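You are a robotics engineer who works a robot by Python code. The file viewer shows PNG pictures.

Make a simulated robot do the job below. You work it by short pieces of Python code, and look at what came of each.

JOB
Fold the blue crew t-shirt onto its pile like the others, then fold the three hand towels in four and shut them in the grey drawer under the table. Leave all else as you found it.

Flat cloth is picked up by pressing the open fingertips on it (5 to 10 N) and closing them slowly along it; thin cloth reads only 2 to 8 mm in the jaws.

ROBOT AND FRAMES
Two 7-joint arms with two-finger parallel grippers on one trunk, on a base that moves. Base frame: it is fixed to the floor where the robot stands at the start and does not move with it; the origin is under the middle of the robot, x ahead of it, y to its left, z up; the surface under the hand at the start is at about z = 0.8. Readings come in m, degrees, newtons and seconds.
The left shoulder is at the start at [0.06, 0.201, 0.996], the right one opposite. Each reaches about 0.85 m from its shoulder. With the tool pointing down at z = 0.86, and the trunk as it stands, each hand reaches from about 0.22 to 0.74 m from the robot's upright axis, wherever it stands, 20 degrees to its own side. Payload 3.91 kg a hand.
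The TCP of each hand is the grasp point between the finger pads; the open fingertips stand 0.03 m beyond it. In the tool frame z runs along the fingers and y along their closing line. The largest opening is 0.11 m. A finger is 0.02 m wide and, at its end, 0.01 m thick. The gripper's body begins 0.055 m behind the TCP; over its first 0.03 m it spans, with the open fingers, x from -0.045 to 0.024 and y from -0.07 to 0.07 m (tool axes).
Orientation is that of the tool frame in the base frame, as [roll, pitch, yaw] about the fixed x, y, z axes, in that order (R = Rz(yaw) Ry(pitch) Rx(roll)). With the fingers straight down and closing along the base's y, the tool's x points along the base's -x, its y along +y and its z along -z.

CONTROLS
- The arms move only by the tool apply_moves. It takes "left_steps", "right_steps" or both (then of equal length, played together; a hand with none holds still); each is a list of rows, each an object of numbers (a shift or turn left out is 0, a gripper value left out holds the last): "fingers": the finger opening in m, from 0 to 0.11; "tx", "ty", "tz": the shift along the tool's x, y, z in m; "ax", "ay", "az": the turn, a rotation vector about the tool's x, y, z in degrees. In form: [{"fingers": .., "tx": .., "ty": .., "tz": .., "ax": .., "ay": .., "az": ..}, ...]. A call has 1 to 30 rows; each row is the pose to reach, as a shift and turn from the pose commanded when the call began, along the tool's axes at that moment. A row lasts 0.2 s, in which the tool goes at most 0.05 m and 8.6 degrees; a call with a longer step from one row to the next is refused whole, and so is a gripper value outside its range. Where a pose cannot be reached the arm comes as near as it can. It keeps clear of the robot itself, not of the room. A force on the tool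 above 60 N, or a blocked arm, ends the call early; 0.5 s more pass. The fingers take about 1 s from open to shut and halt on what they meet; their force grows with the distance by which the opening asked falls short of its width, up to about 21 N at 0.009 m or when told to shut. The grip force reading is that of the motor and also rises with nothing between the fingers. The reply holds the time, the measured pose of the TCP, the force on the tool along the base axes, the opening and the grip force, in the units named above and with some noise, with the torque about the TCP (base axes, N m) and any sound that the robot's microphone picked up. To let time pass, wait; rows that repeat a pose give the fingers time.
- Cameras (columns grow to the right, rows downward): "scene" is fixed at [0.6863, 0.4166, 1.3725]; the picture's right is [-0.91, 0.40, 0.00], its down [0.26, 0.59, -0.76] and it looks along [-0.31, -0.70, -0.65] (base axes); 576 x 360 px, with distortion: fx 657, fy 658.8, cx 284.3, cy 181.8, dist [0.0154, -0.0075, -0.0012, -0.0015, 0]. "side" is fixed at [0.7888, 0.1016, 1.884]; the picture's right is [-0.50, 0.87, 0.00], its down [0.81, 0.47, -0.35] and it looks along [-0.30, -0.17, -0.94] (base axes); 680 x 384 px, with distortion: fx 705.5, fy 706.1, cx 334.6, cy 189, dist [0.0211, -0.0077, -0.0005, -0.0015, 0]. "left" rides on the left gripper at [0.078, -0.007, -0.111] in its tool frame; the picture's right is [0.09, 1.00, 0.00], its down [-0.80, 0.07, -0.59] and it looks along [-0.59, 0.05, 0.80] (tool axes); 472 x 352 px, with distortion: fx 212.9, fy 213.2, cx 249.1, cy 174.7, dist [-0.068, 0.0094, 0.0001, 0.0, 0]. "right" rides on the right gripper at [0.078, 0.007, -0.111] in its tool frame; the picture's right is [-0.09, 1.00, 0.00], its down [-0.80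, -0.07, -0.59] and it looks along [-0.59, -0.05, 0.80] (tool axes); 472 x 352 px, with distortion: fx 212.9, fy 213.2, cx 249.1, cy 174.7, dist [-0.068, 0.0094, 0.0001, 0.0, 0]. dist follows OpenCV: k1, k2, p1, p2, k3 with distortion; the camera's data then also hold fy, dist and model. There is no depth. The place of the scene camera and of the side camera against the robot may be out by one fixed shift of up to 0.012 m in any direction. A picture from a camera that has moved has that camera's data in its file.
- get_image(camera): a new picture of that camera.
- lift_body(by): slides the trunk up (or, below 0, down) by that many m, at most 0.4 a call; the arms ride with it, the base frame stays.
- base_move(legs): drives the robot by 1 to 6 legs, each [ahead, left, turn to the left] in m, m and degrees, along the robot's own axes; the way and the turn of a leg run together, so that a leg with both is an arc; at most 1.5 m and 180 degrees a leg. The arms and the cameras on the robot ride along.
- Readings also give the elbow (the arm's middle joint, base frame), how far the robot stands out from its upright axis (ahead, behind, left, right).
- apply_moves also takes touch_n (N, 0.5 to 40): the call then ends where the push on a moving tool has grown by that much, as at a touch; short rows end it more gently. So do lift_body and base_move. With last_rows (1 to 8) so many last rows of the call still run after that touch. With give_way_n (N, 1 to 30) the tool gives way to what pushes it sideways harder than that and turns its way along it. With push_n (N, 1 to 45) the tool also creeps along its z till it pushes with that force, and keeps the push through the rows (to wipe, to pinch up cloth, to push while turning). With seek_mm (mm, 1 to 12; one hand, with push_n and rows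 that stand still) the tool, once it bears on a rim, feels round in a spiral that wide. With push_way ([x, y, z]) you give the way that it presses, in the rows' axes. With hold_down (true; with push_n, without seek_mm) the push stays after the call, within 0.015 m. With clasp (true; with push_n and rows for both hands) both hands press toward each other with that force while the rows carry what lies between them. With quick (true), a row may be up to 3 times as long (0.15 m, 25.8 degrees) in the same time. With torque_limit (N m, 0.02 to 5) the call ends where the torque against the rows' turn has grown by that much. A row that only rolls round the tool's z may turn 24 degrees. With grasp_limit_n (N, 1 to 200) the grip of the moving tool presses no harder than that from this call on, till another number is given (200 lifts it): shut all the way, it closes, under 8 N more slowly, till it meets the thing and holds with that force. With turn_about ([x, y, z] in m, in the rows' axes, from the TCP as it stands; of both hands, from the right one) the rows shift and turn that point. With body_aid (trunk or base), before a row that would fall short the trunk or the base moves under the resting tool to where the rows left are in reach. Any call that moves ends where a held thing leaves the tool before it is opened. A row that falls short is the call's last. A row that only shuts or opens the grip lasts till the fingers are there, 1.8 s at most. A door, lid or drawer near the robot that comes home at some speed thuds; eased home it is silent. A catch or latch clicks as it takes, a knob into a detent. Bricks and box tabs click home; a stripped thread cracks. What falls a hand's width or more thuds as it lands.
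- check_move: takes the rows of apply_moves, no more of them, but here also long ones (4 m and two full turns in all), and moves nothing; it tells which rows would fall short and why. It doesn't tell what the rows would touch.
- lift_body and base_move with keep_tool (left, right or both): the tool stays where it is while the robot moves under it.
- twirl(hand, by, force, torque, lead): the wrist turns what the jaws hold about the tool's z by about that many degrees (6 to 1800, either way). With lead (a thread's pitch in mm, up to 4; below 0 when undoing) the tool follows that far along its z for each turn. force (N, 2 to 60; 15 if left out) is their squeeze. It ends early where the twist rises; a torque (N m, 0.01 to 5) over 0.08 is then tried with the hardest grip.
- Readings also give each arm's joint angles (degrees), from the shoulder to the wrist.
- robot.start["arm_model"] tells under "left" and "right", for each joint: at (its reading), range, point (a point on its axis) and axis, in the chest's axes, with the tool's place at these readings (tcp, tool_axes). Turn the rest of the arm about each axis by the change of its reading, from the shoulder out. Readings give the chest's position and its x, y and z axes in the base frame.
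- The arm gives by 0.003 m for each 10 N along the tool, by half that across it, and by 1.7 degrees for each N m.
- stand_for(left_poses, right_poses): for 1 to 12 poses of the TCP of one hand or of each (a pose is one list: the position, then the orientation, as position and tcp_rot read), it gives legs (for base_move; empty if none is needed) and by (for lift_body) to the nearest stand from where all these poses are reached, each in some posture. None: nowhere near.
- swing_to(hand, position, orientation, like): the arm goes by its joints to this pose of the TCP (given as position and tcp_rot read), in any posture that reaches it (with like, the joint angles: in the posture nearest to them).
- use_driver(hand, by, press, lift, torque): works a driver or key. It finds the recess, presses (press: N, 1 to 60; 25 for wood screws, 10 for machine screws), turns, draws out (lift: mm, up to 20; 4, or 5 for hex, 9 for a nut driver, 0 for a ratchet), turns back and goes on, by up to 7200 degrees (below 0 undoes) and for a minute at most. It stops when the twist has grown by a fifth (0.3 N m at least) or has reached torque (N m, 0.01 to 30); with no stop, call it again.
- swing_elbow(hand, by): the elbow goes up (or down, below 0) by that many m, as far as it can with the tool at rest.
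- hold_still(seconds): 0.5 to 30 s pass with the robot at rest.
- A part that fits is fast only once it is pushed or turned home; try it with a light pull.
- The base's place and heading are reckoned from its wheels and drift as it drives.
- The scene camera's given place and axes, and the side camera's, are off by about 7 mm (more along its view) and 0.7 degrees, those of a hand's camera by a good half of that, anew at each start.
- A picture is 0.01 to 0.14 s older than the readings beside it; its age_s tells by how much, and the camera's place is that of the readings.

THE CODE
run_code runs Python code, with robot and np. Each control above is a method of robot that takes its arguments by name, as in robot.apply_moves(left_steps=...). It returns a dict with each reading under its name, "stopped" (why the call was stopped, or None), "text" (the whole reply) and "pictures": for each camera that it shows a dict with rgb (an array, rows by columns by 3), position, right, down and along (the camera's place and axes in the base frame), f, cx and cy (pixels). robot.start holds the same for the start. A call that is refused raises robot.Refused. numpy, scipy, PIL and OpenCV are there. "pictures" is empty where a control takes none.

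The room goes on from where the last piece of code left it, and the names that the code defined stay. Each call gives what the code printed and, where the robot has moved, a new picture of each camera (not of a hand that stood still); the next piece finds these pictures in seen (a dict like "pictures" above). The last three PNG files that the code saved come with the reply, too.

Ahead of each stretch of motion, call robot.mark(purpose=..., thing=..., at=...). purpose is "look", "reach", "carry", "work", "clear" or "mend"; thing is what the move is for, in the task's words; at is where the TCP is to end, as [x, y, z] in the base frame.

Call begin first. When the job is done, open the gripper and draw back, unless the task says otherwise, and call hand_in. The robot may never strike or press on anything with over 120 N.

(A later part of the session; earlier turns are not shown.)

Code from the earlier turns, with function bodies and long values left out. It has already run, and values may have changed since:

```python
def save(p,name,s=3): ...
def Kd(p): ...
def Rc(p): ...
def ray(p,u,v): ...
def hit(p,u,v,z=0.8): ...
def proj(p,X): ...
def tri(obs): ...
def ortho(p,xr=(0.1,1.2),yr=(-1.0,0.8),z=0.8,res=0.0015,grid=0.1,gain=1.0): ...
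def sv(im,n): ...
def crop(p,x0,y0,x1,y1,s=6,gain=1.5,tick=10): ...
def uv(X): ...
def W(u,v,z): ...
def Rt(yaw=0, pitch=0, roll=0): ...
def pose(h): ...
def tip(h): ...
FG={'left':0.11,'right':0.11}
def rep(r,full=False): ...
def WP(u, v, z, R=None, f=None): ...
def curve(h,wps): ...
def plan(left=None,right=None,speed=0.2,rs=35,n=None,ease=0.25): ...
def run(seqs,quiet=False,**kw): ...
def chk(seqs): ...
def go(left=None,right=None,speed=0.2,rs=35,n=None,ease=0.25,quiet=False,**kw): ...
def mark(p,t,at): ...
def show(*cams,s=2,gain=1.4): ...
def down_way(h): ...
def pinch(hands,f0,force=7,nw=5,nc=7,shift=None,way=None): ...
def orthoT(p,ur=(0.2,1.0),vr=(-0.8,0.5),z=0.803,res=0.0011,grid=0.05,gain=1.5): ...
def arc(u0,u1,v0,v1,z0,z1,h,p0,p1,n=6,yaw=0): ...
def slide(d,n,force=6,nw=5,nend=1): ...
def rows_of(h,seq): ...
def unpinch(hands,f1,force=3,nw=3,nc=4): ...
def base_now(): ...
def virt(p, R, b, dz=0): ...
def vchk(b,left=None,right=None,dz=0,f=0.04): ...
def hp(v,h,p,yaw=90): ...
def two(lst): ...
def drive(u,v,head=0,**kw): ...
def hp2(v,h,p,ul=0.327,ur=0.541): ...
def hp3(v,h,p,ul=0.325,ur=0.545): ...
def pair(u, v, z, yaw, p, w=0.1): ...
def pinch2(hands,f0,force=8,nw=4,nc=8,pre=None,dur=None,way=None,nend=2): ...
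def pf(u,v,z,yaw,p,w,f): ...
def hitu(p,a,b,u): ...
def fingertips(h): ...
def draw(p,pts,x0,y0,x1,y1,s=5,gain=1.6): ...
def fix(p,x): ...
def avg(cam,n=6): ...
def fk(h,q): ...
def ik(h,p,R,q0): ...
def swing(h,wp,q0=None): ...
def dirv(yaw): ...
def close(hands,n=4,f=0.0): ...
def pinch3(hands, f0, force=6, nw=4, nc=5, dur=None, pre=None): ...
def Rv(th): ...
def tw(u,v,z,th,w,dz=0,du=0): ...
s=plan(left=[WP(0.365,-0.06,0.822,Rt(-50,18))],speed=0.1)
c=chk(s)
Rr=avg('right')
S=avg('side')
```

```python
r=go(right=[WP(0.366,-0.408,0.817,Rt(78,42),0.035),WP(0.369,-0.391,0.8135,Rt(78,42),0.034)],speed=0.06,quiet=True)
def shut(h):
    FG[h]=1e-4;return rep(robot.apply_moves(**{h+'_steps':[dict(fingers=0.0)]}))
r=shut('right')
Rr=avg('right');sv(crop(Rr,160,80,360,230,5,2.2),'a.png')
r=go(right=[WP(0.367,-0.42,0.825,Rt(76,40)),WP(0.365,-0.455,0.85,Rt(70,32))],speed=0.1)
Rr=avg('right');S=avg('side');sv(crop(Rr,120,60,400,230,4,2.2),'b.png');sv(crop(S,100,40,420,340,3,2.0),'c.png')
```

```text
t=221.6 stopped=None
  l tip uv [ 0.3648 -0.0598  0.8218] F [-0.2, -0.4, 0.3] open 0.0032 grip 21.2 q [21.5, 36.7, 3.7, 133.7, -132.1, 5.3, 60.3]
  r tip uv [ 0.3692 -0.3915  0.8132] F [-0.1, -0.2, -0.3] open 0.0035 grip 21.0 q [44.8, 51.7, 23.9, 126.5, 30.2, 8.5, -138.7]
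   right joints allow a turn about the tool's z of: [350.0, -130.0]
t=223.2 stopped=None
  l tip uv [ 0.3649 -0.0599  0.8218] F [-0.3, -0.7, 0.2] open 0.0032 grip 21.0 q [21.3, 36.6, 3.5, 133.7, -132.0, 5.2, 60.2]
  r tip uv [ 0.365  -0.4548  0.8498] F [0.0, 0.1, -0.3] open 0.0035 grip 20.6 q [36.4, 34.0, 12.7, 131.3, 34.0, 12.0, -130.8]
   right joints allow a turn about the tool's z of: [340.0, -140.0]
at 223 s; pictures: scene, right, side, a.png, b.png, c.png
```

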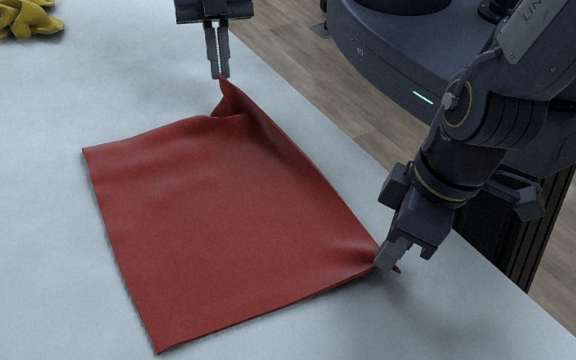

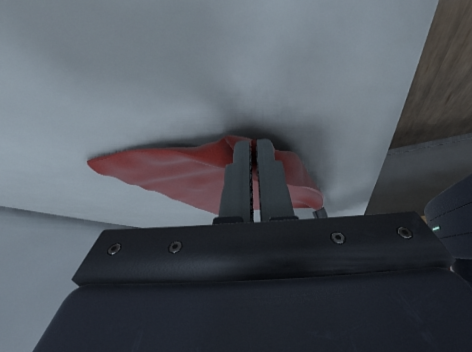

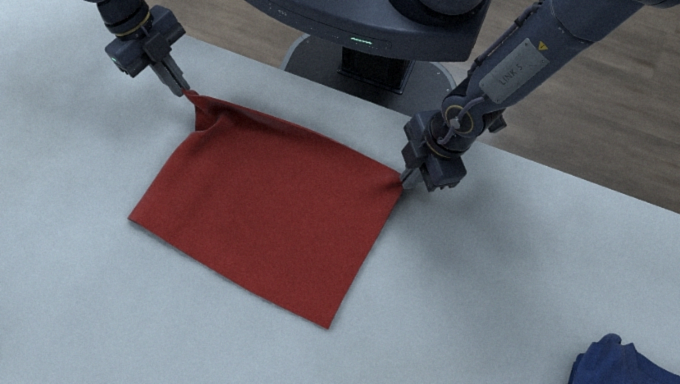

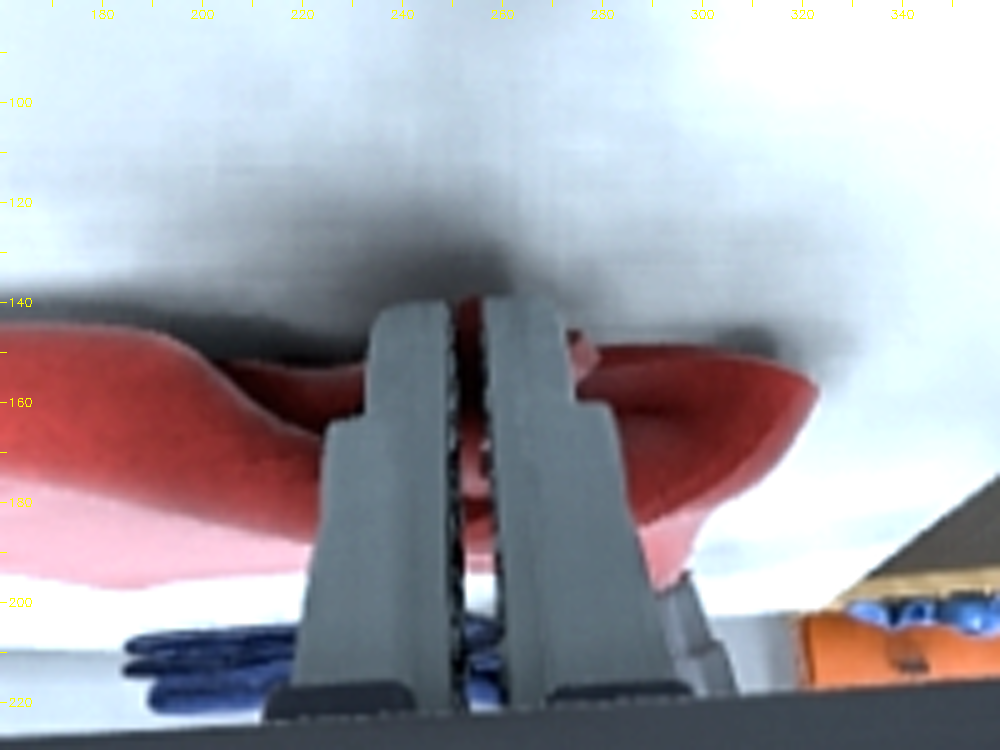

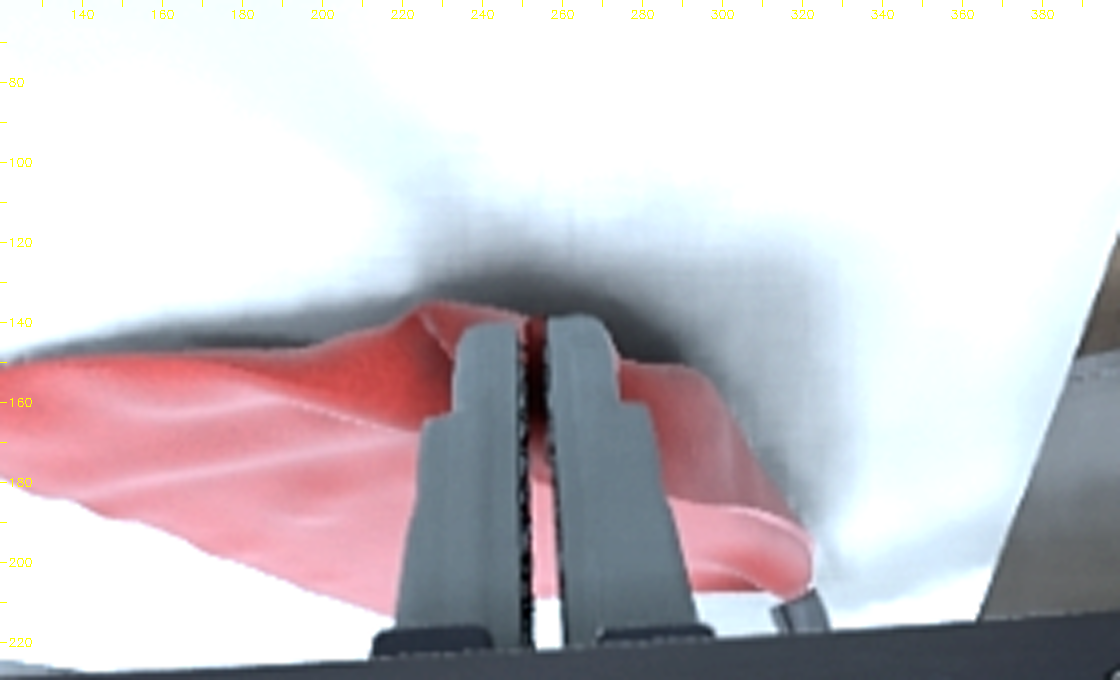

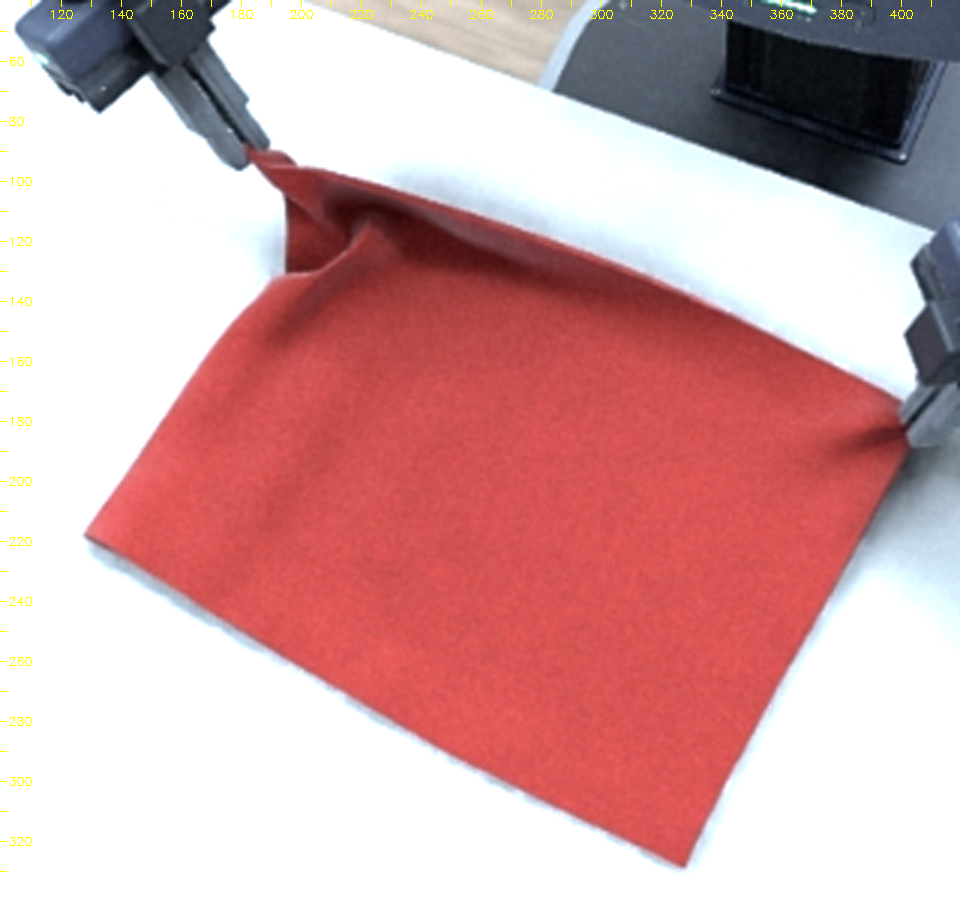

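```python
mark('work','red hand towel: lift and spread',W(0.48,-0.47,1.16))
G={'left':Rt(-45,15),'right':Rt(55,22)}
s=plan(**two([tw(0.40,-0.262,0.93,5,0.2),tw(0.46,-0.265,1.05,15,0.202),tw(0.48,-0.265,1.13,25,0.204)]),speed=0.18,rs=35);c=chk(s)
if 'short' not in c['text']:
    r=run(s);show('left','right','side',gain=1.6)
```

```text
11 rows: every row is in reach
t=226.6 stopped=None
  l tip uv [ 0.481  -0.0596  1.1298] F [-0.1, -1.6, -0.3] open 0.003 grip 20.8 q [-90.3, 25.8, -105.3, 115.2, -140.5, -40.4, 93.5]
  r tip uv [ 0.48   -0.4688  1.1304] F [-0.8, 0.9, -0.7] open 0.0035 grip 20.9 q [-22.6, -4.1, -20.8, 117.1, -1.8, 30.8, -62.8]
   left joints allow a turn about the tool's z of: [280.0, -100.0] | right joints allow a turn about the tool's z of: [240.0, -110.0]
at 230 s; pictures: scene, right, left, side, a.png, b.png, c.png
```

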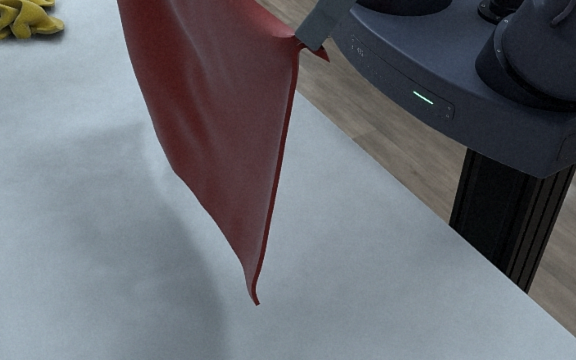

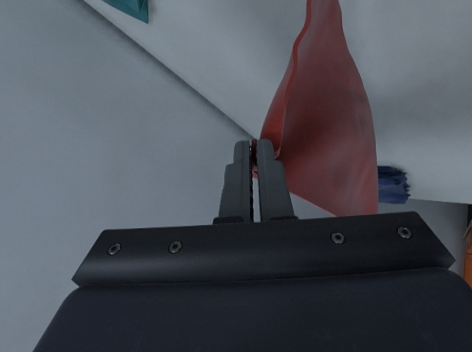

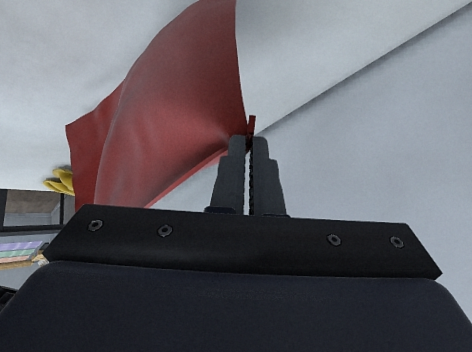

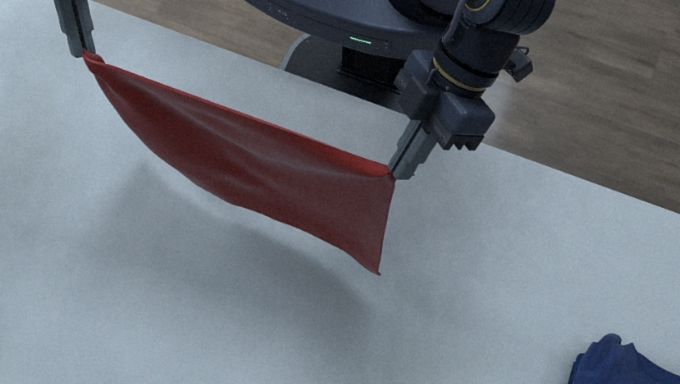

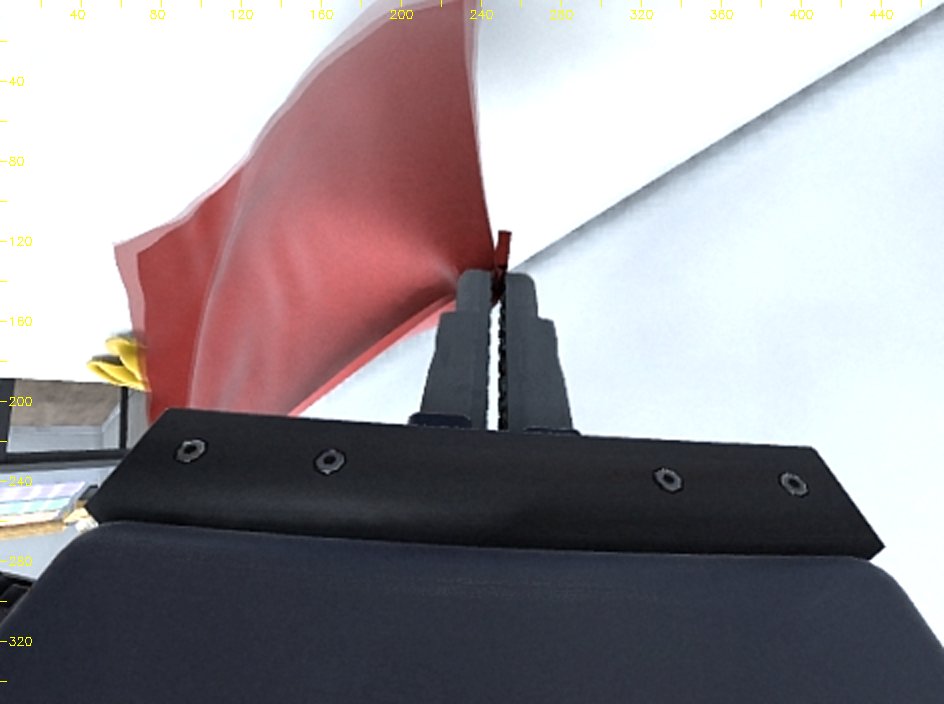

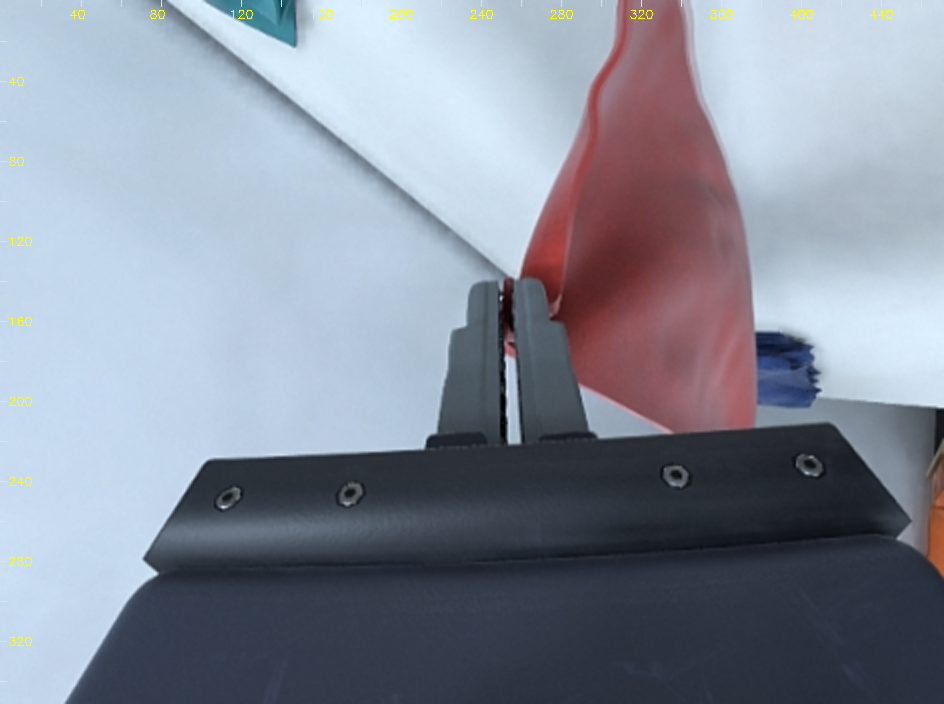

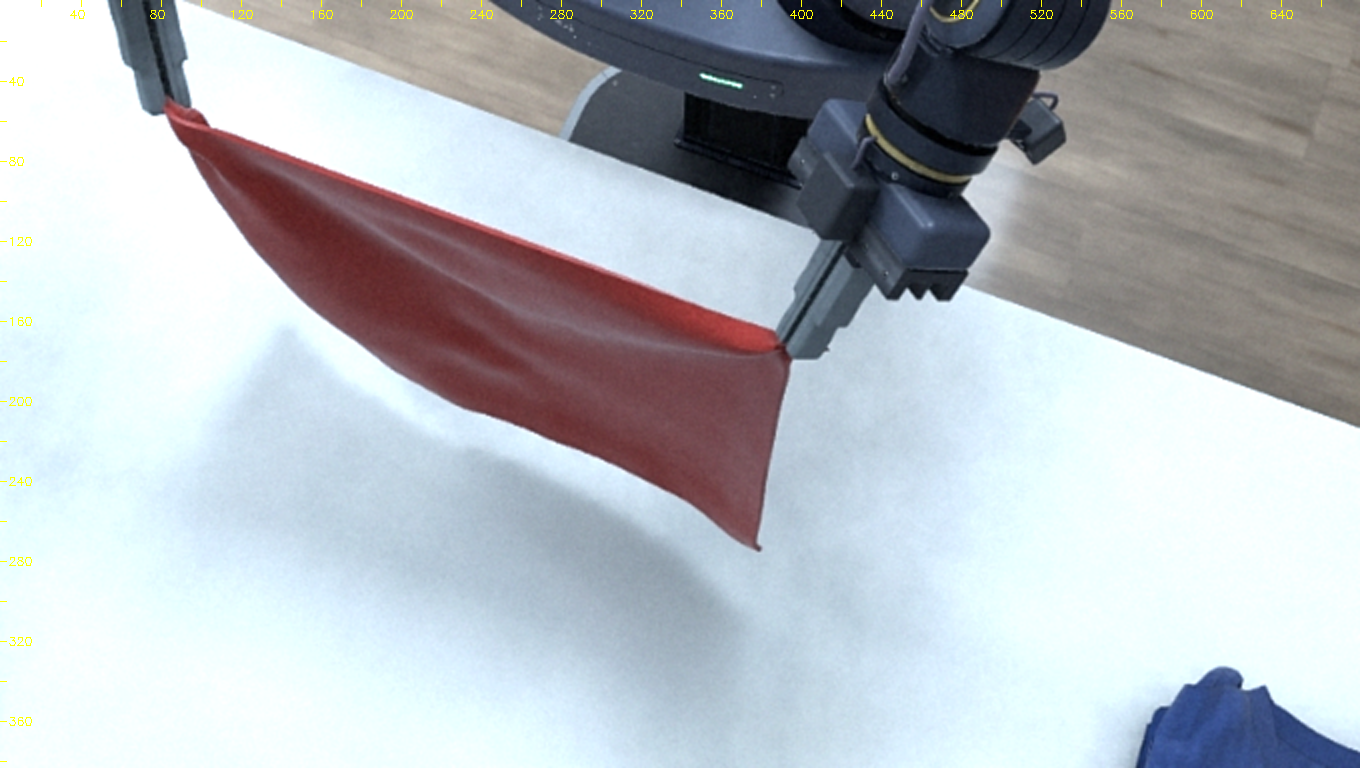

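```python
mark('work','red hand towel: fold in half lengthwise',W(0.47,-0.47,0.845))
w=0.203
s=plan(**two([tw(0.445,-0.265,1.09,25,w),tw(0.47,-0.265,1.05,25,w),tw(0.54,-0.265,0.985,25,w),tw(0.615,-0.265,0.922,25,w)]),speed=0.13,rs=35);c=chk(s)
if 'short' not in c['text']:
    r=run(s);show('left','right',gain=1.6);S=avg('side');sv(orthoT(S,(0.3,0.75),(-0.6,0.05),res=0.0007,gain=1.5),'c.png')
```

```text
13 rows: every row is in reach
t=233.3 stopped=None
  l tip uv [ 0.6154 -0.0607  0.9217] F [-0.2, -1.2, 0.0] open 0.003 grip 20.9 q [-19.3, 44.1, -35.0, 102.5, -95.1, -17.6, 47.5]
  r tip uv [ 0.6155 -0.4681  0.9229] F [-0.6, 1.0, -0.6] open 0.0035 grip 21.2 q [7.5, 38.6, -3.2, 103.5, 78.3, 9.3, -149.7]
   left joints allow a turn about the tool's z of: [270.0, -120.0] | right joints allow a turn about the tool's z of: [320.0, -170.0]
at 233 s; pictures: scene, right, left, side, a.png, b.png, c.png
```

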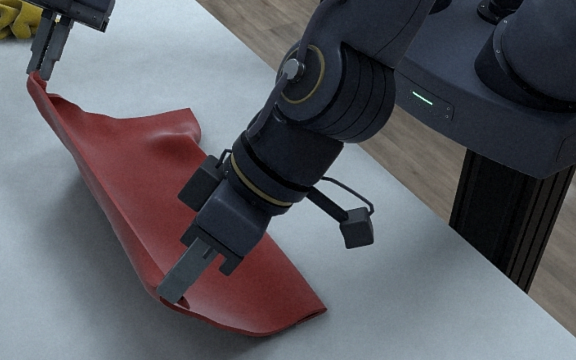

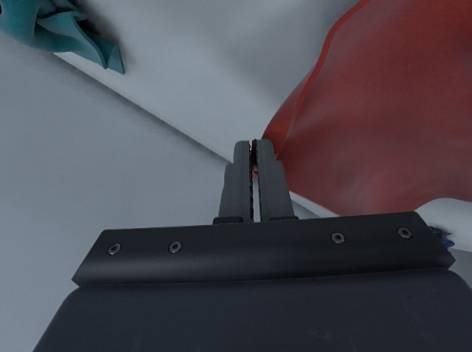

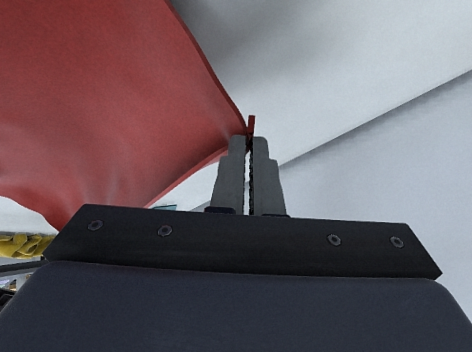

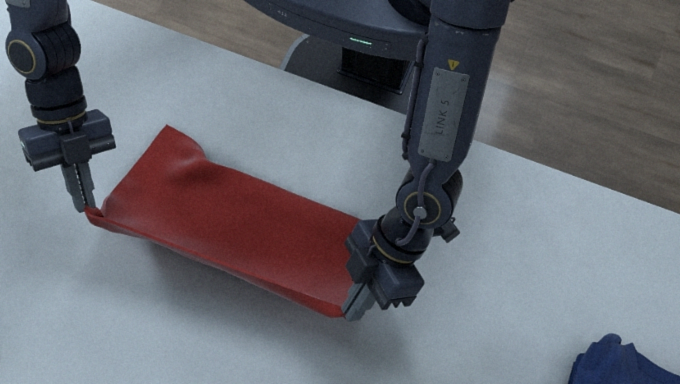

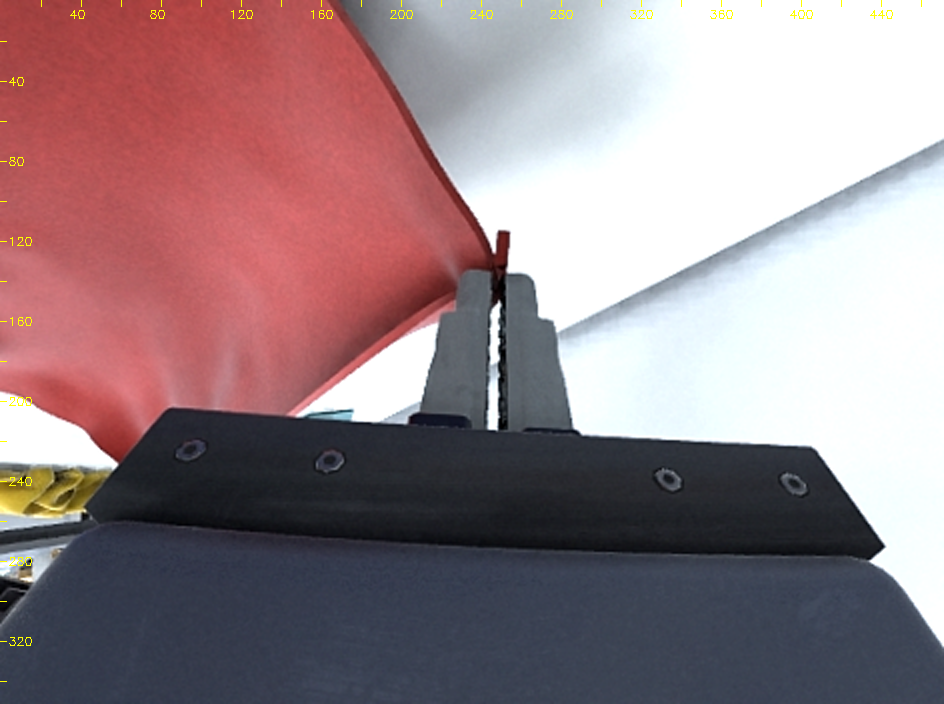

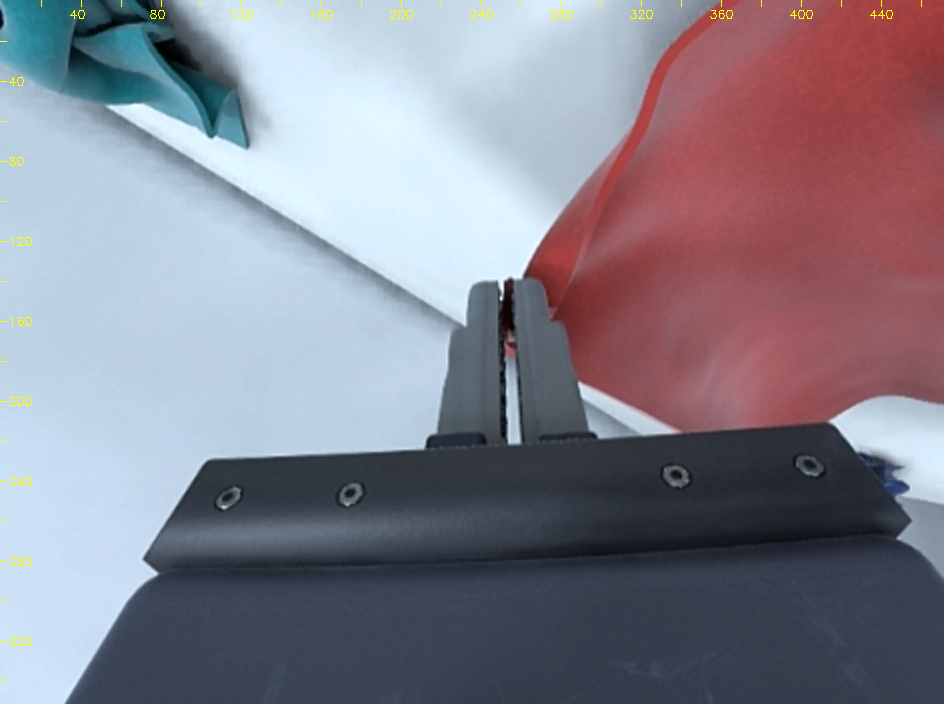

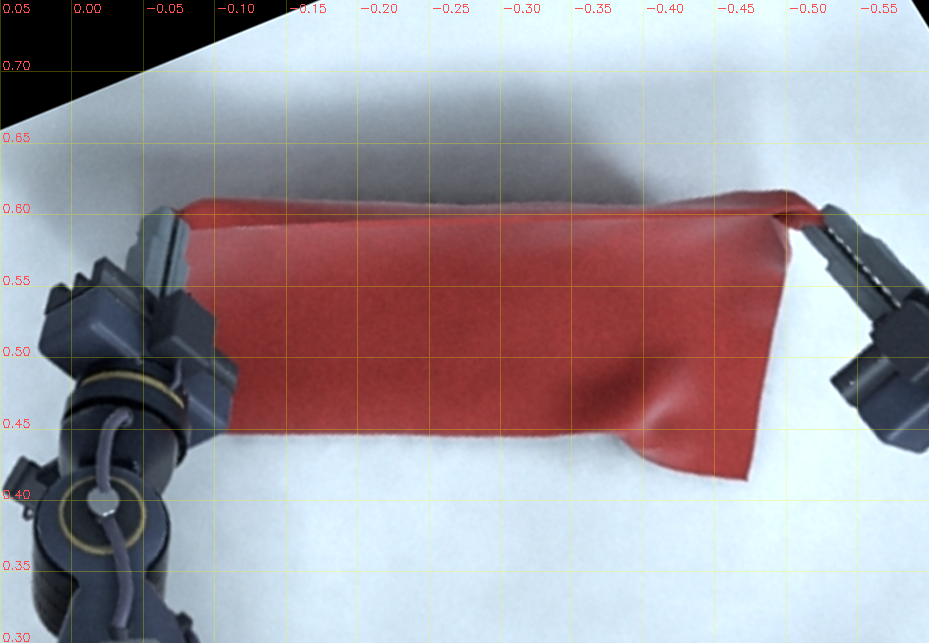

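```python
Sc=avg('scene',8);sv(crop(Sc,120,90,350,350,5,2.0),'a.png');sv(crop(S,140,110,380,260,6,2.0),'b.png')
for q in[(326.5,309),(190,108.5),(300,275),(260,228)]:print(q,uv(hit(Sc,*q,0.806)))
```

```text
(326.5, 309) [ 0.4517 -0.0455  0.806 ]
(190, 108.5) [ 0.4147 -0.4685  0.806 ]
(300, 275) [ 0.4503 -0.1011  0.806 ]
(260, 228) [ 0.4516 -0.1902  0.806 ]
at 233 s; pictures: a.png, b.png
```

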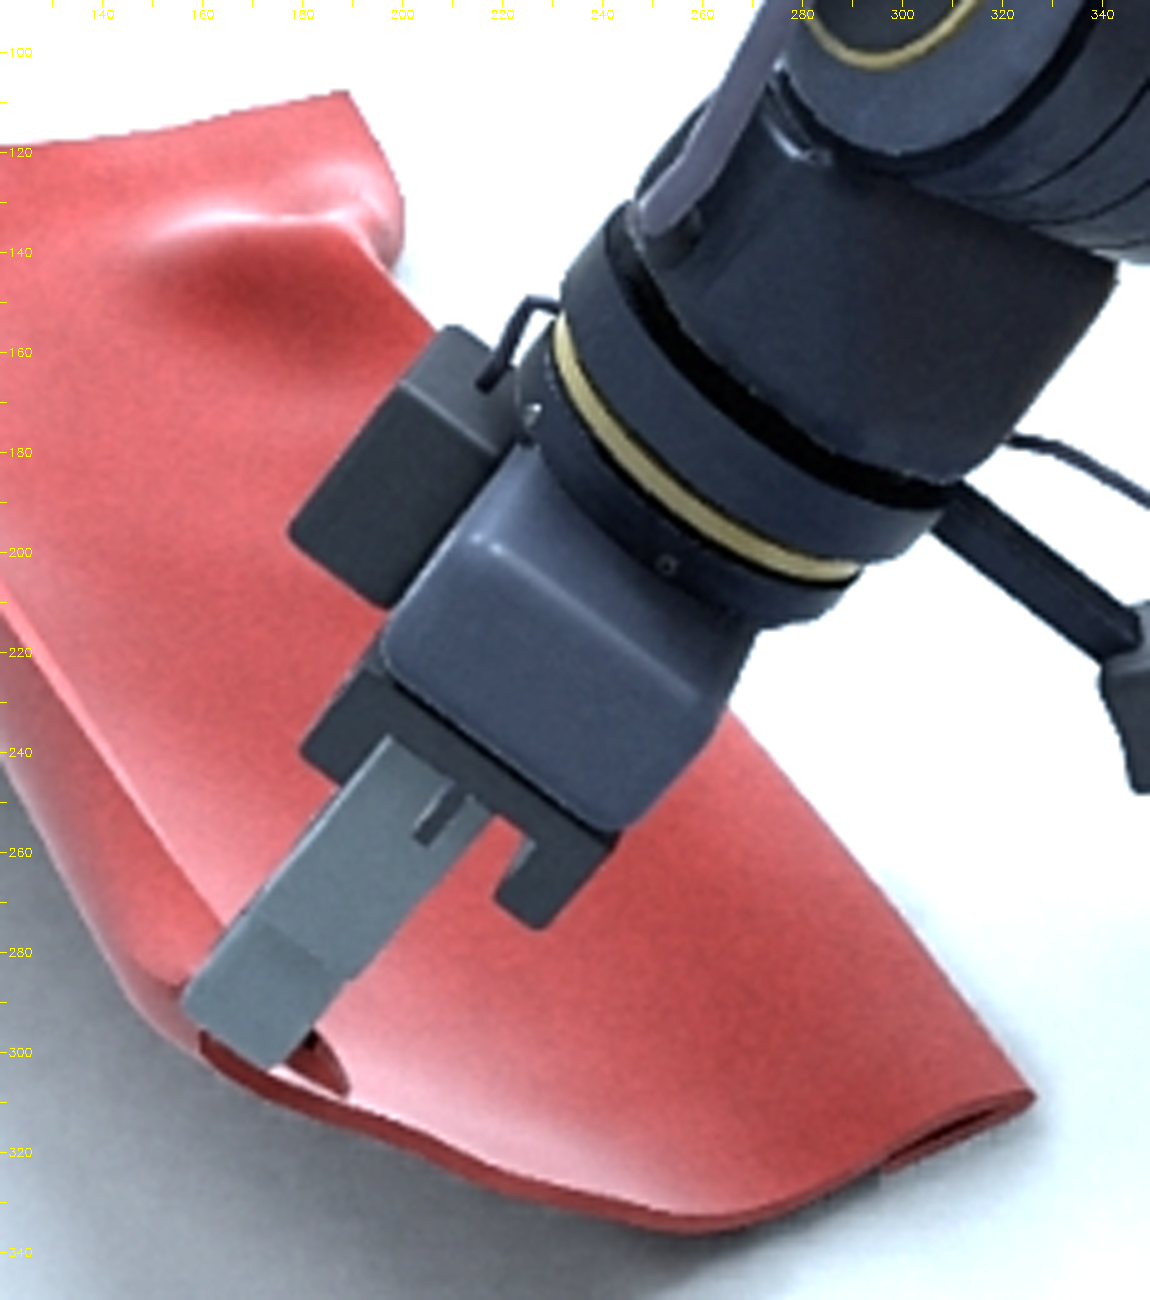

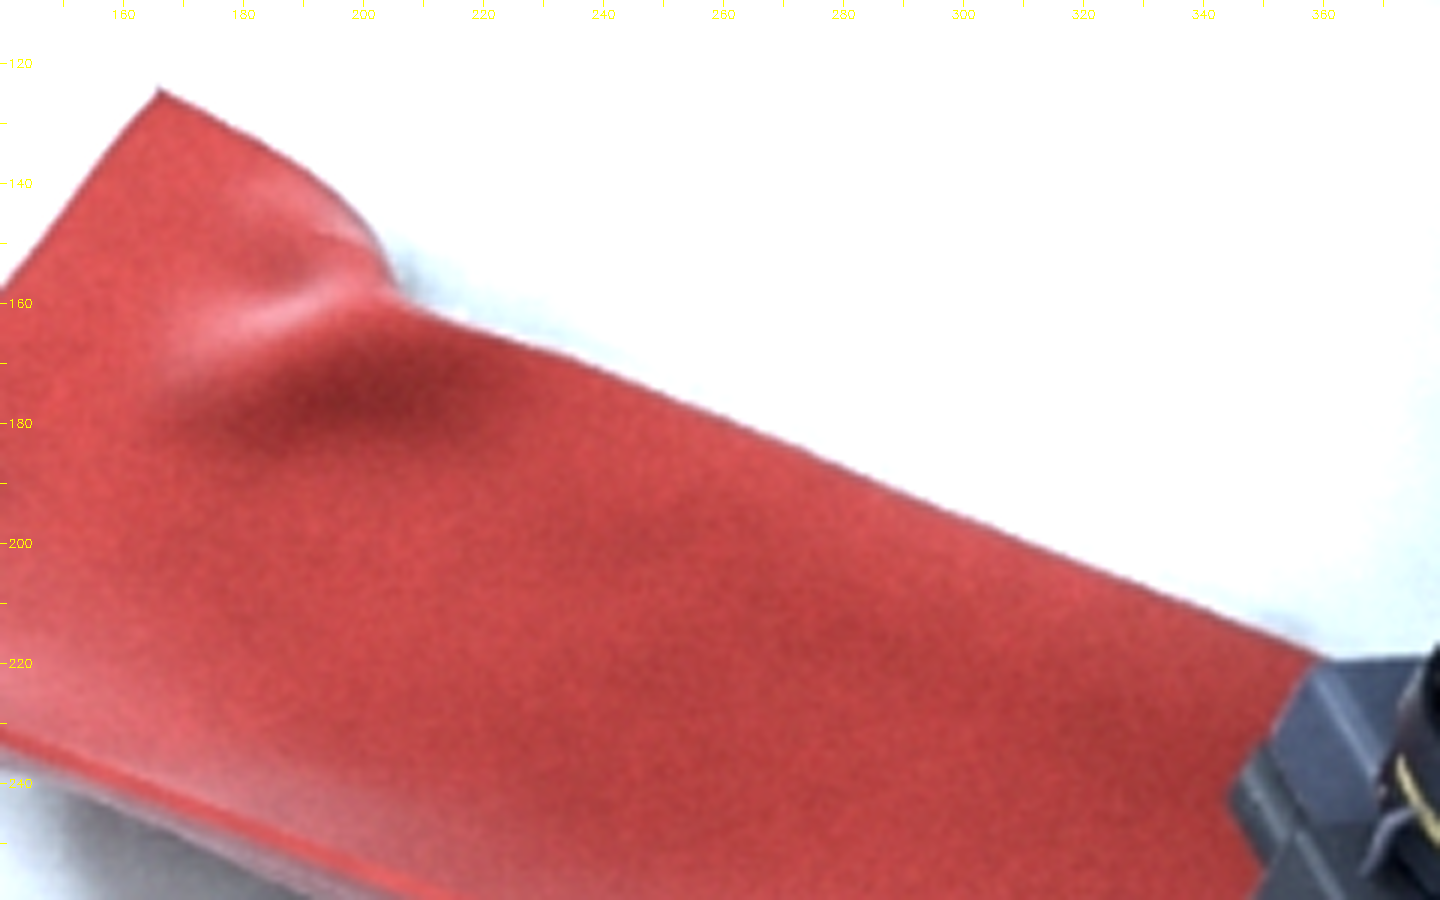

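```python
mark('mend','red hand towel: lay the lower half again',W(0.65,-0.47,0.95))
s=plan(**two([tw(0.50,-0.265,1.03,22,w),tw(0.42,-0.265,1.085,18,w)]),speed=0.16,rs=35);c=chk(s)
if 'short' not in c['text']:
    r=run(s,quiet=True)
    s=plan(**two([tw(0.47,-0.265,1.062,20,w),tw(0.52,-0.265,1.042,22,w),tw(0.57,-0.265,1.005,25,w),tw(0.655,-0.265,0.922,25,w)]),speed=0.12,rs=35);c=chk(s)
    r=run(s);Sc=avg('scene');sv(crop(Sc,30,90,350,360,4,2.0),'a.png');S=avg('side');sv(orthoT(S,(0.3,0.75),(-0.6,0.05),res=0.0007,gain=1.5),'c.png')
```

```text
10 rows: every row is in reach
14 rows: every row is in reach
t=240.3 stopped=None
  l tip uv [ 0.6547 -0.0622  0.9214] F [-0.5, -0.9, -0.5] open 0.003 grip 21.2 q [-21.0, 50.3, -39.8, 93.3, -102.4, -22.9, 59.9]
  r tip uv [ 0.6542 -0.4681  0.9204] F [-0.7, 0.4, -0.3] open 0.0035 grip 20.5 q [-1.8, 44.1, -15.5, 94.1, 67.9, 16.7, -132.9]
   left joints allow a turn about the tool's z of: [280.0, -110.0] | right joints allow a turn about the tool's z of: [310.0, -160.0]
at 241 s; pictures: scene, right, left, side, a.png, c.png
```

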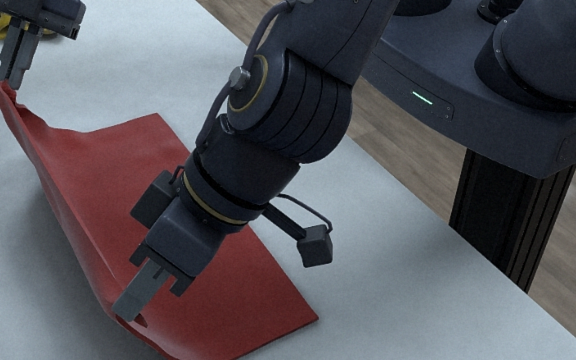

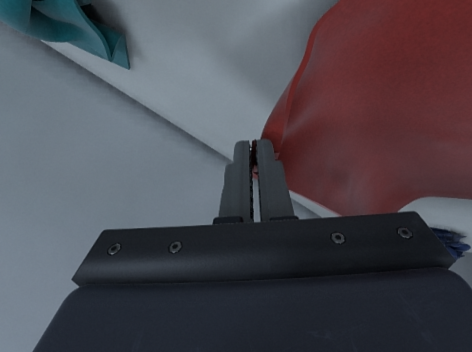

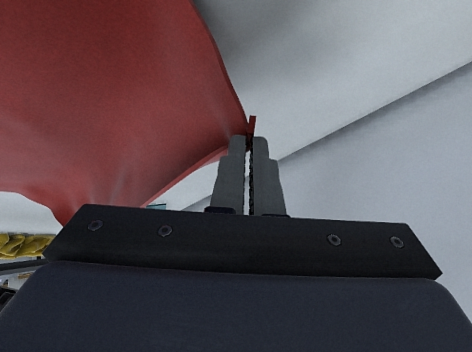

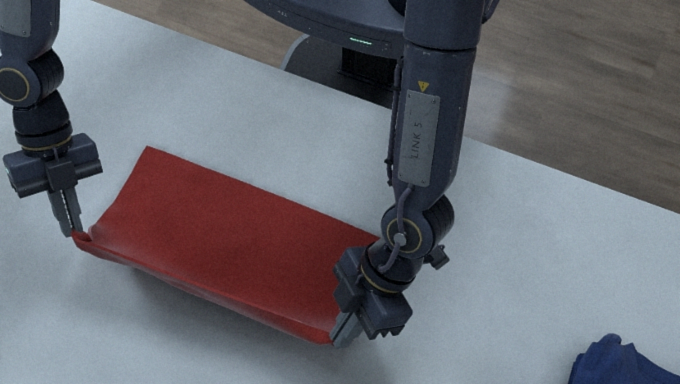

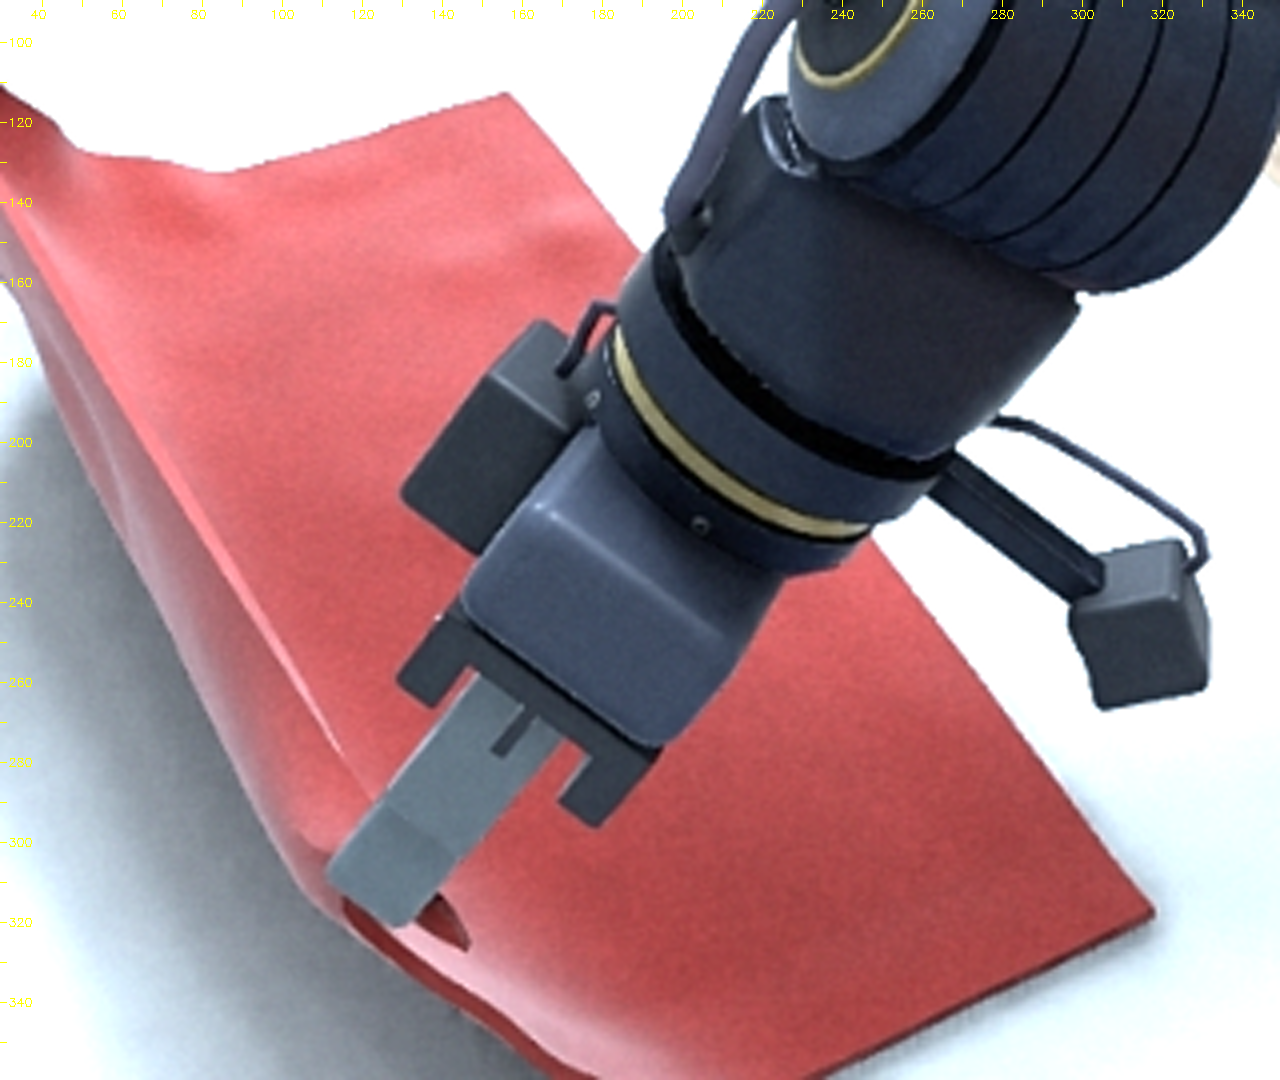

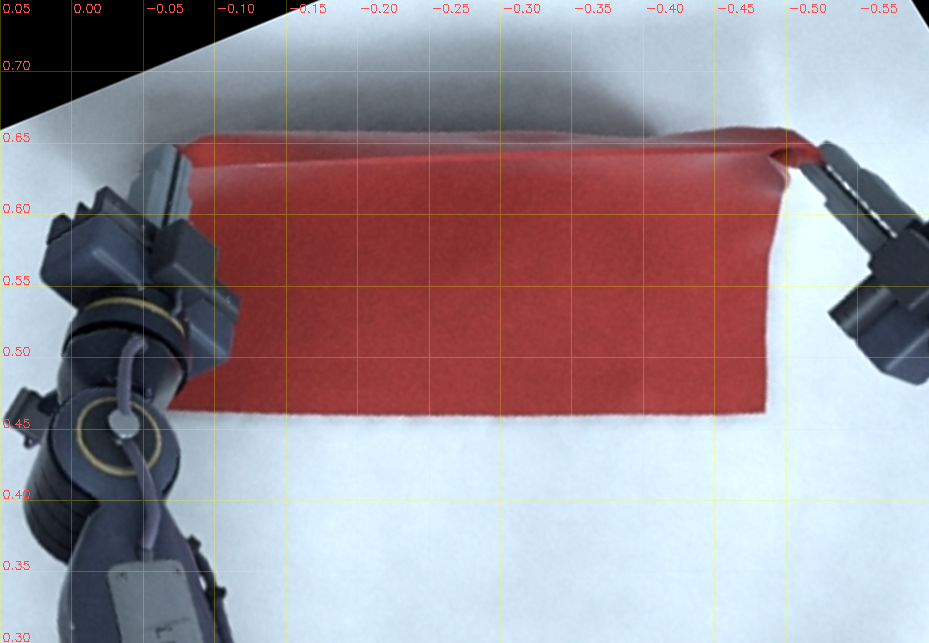

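```python
print(uv(hit(Sc,318.5,317.5,0.805)))
mark('work','red hand towel: fold in half lengthwise',W(0.472,-0.472,0.845))
s=plan(**two([tw(0.59,-0.265,0.925,22,w),tw(0.53,-0.265,0.872,12,w),tw(0.475,-0.265,0.816,0,0.205,du=0.003)]),speed=0.12,rs=35);c=chk(s)
if 'short' not in c['text']:
    r=run(s);Sc=avg('scene');sv(crop(Sc,30,90,350,360,4,2.0),'a.png');S=avg('side');sv(orthoT(S,(0.3,0.75),(-0.6,0.05),res=0.0007,gain=1.5),'c.png')
```

```text
[ 0.4649 -0.0411  0.805 ]
11 rows: every row is in reach
t=243.2 stopped=None
  l tip uv [ 0.4786 -0.0598  0.8156] F [0.3, -2.0, 0.3] open 0.003 grip 21.3 q [-22.8, 54.9, -43.7, 111.2, -110.0, -27.2, 65.6]
  r tip uv [ 0.4726 -0.4703  0.8162] F [0.1, 1.1, 1.5] open 0.0035 grip 21.0 q [-2.7, 46.1, -22.6, 113.7, 62.9, 19.2, -128.1]
   left joints allow a turn about the tool's z of: [280.0, -110.0] | right joints allow a turn about the tool's z of: [310.0, -160.0]
at 243 s; pictures: scene, right, left, side, a.png, c.png
```

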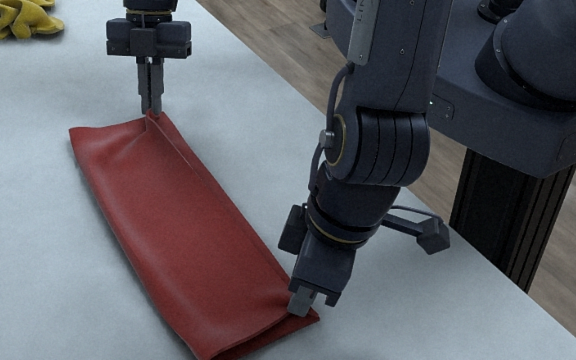

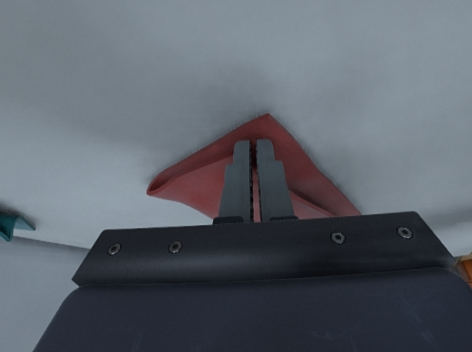

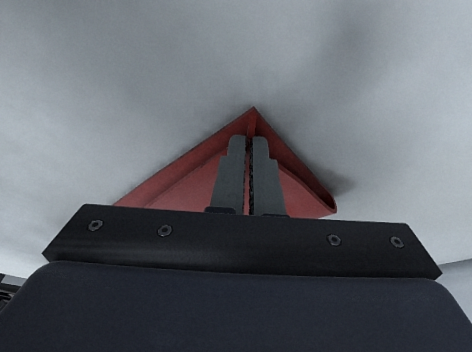

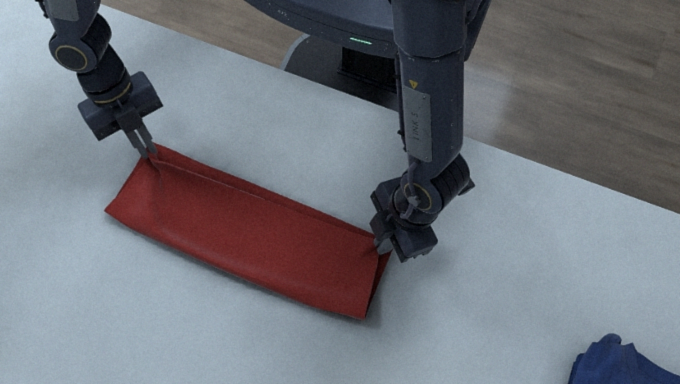

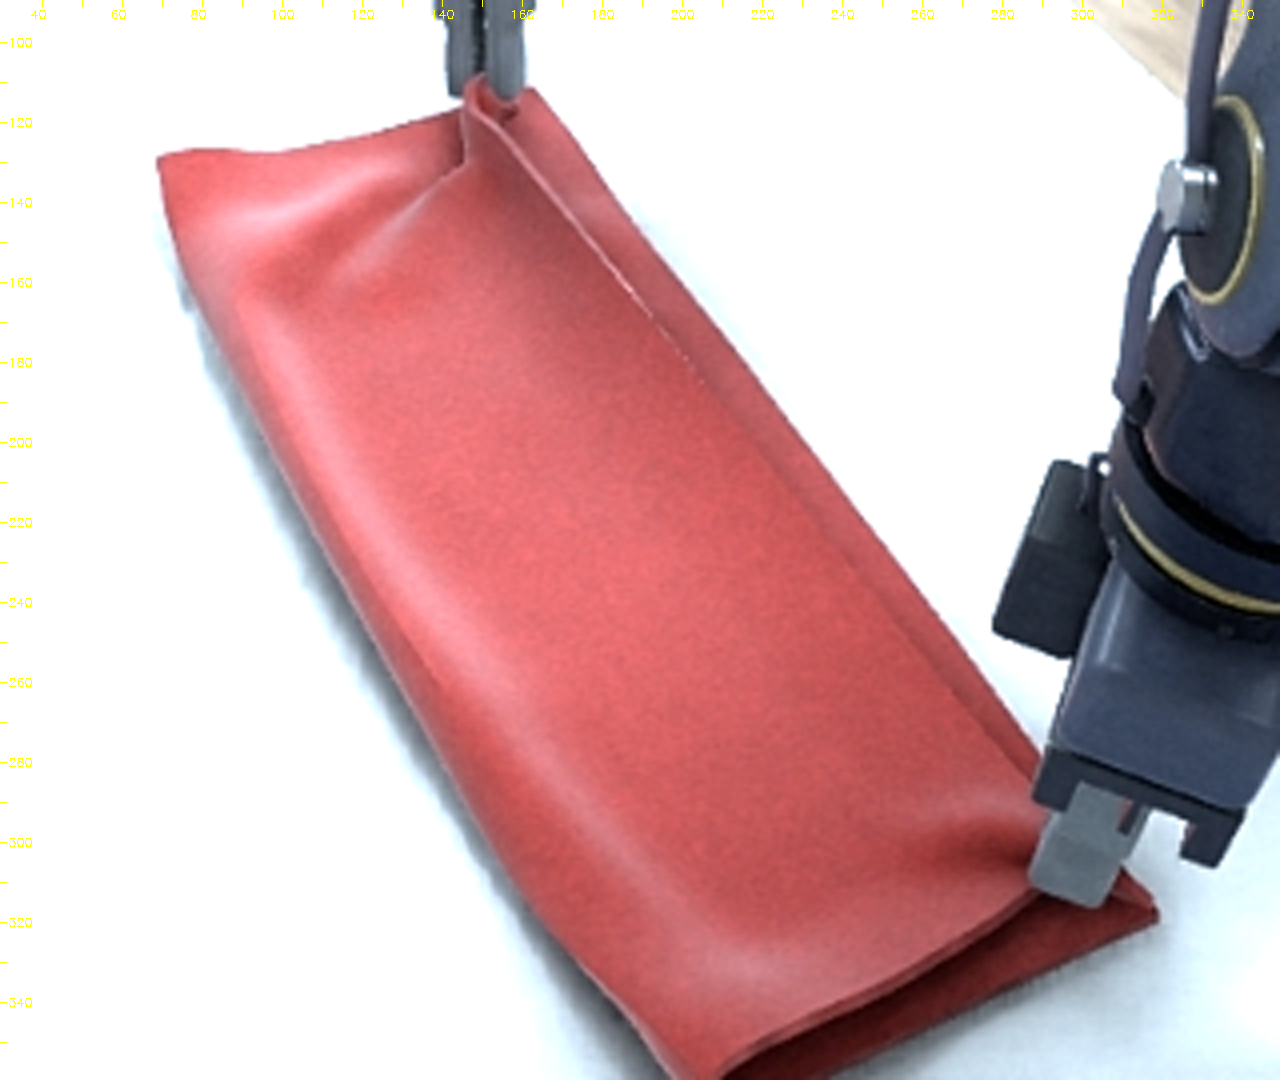

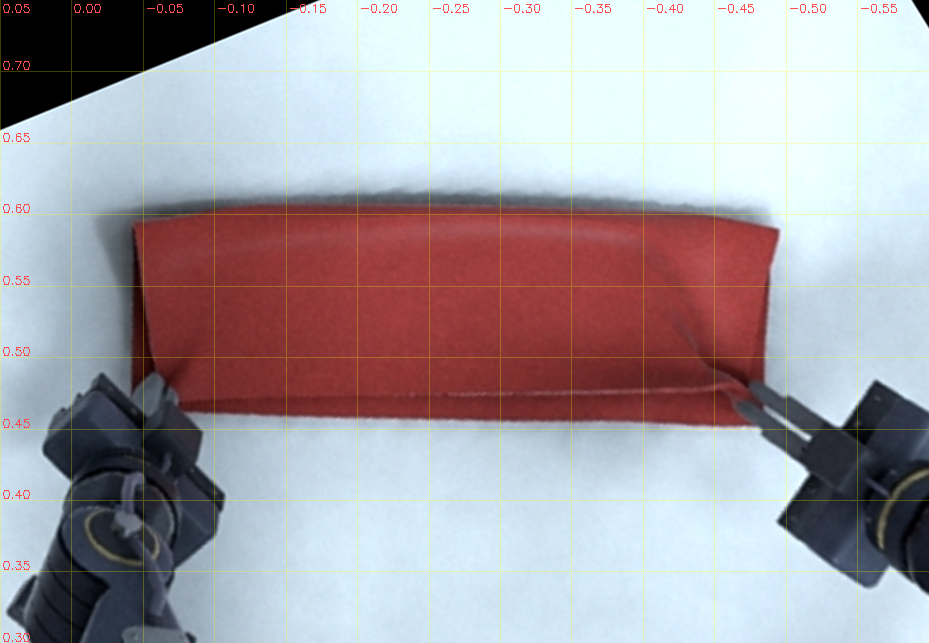

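```python
show('side','scene')
```

```text
at 243 s; pictures: a.png, b.png
```

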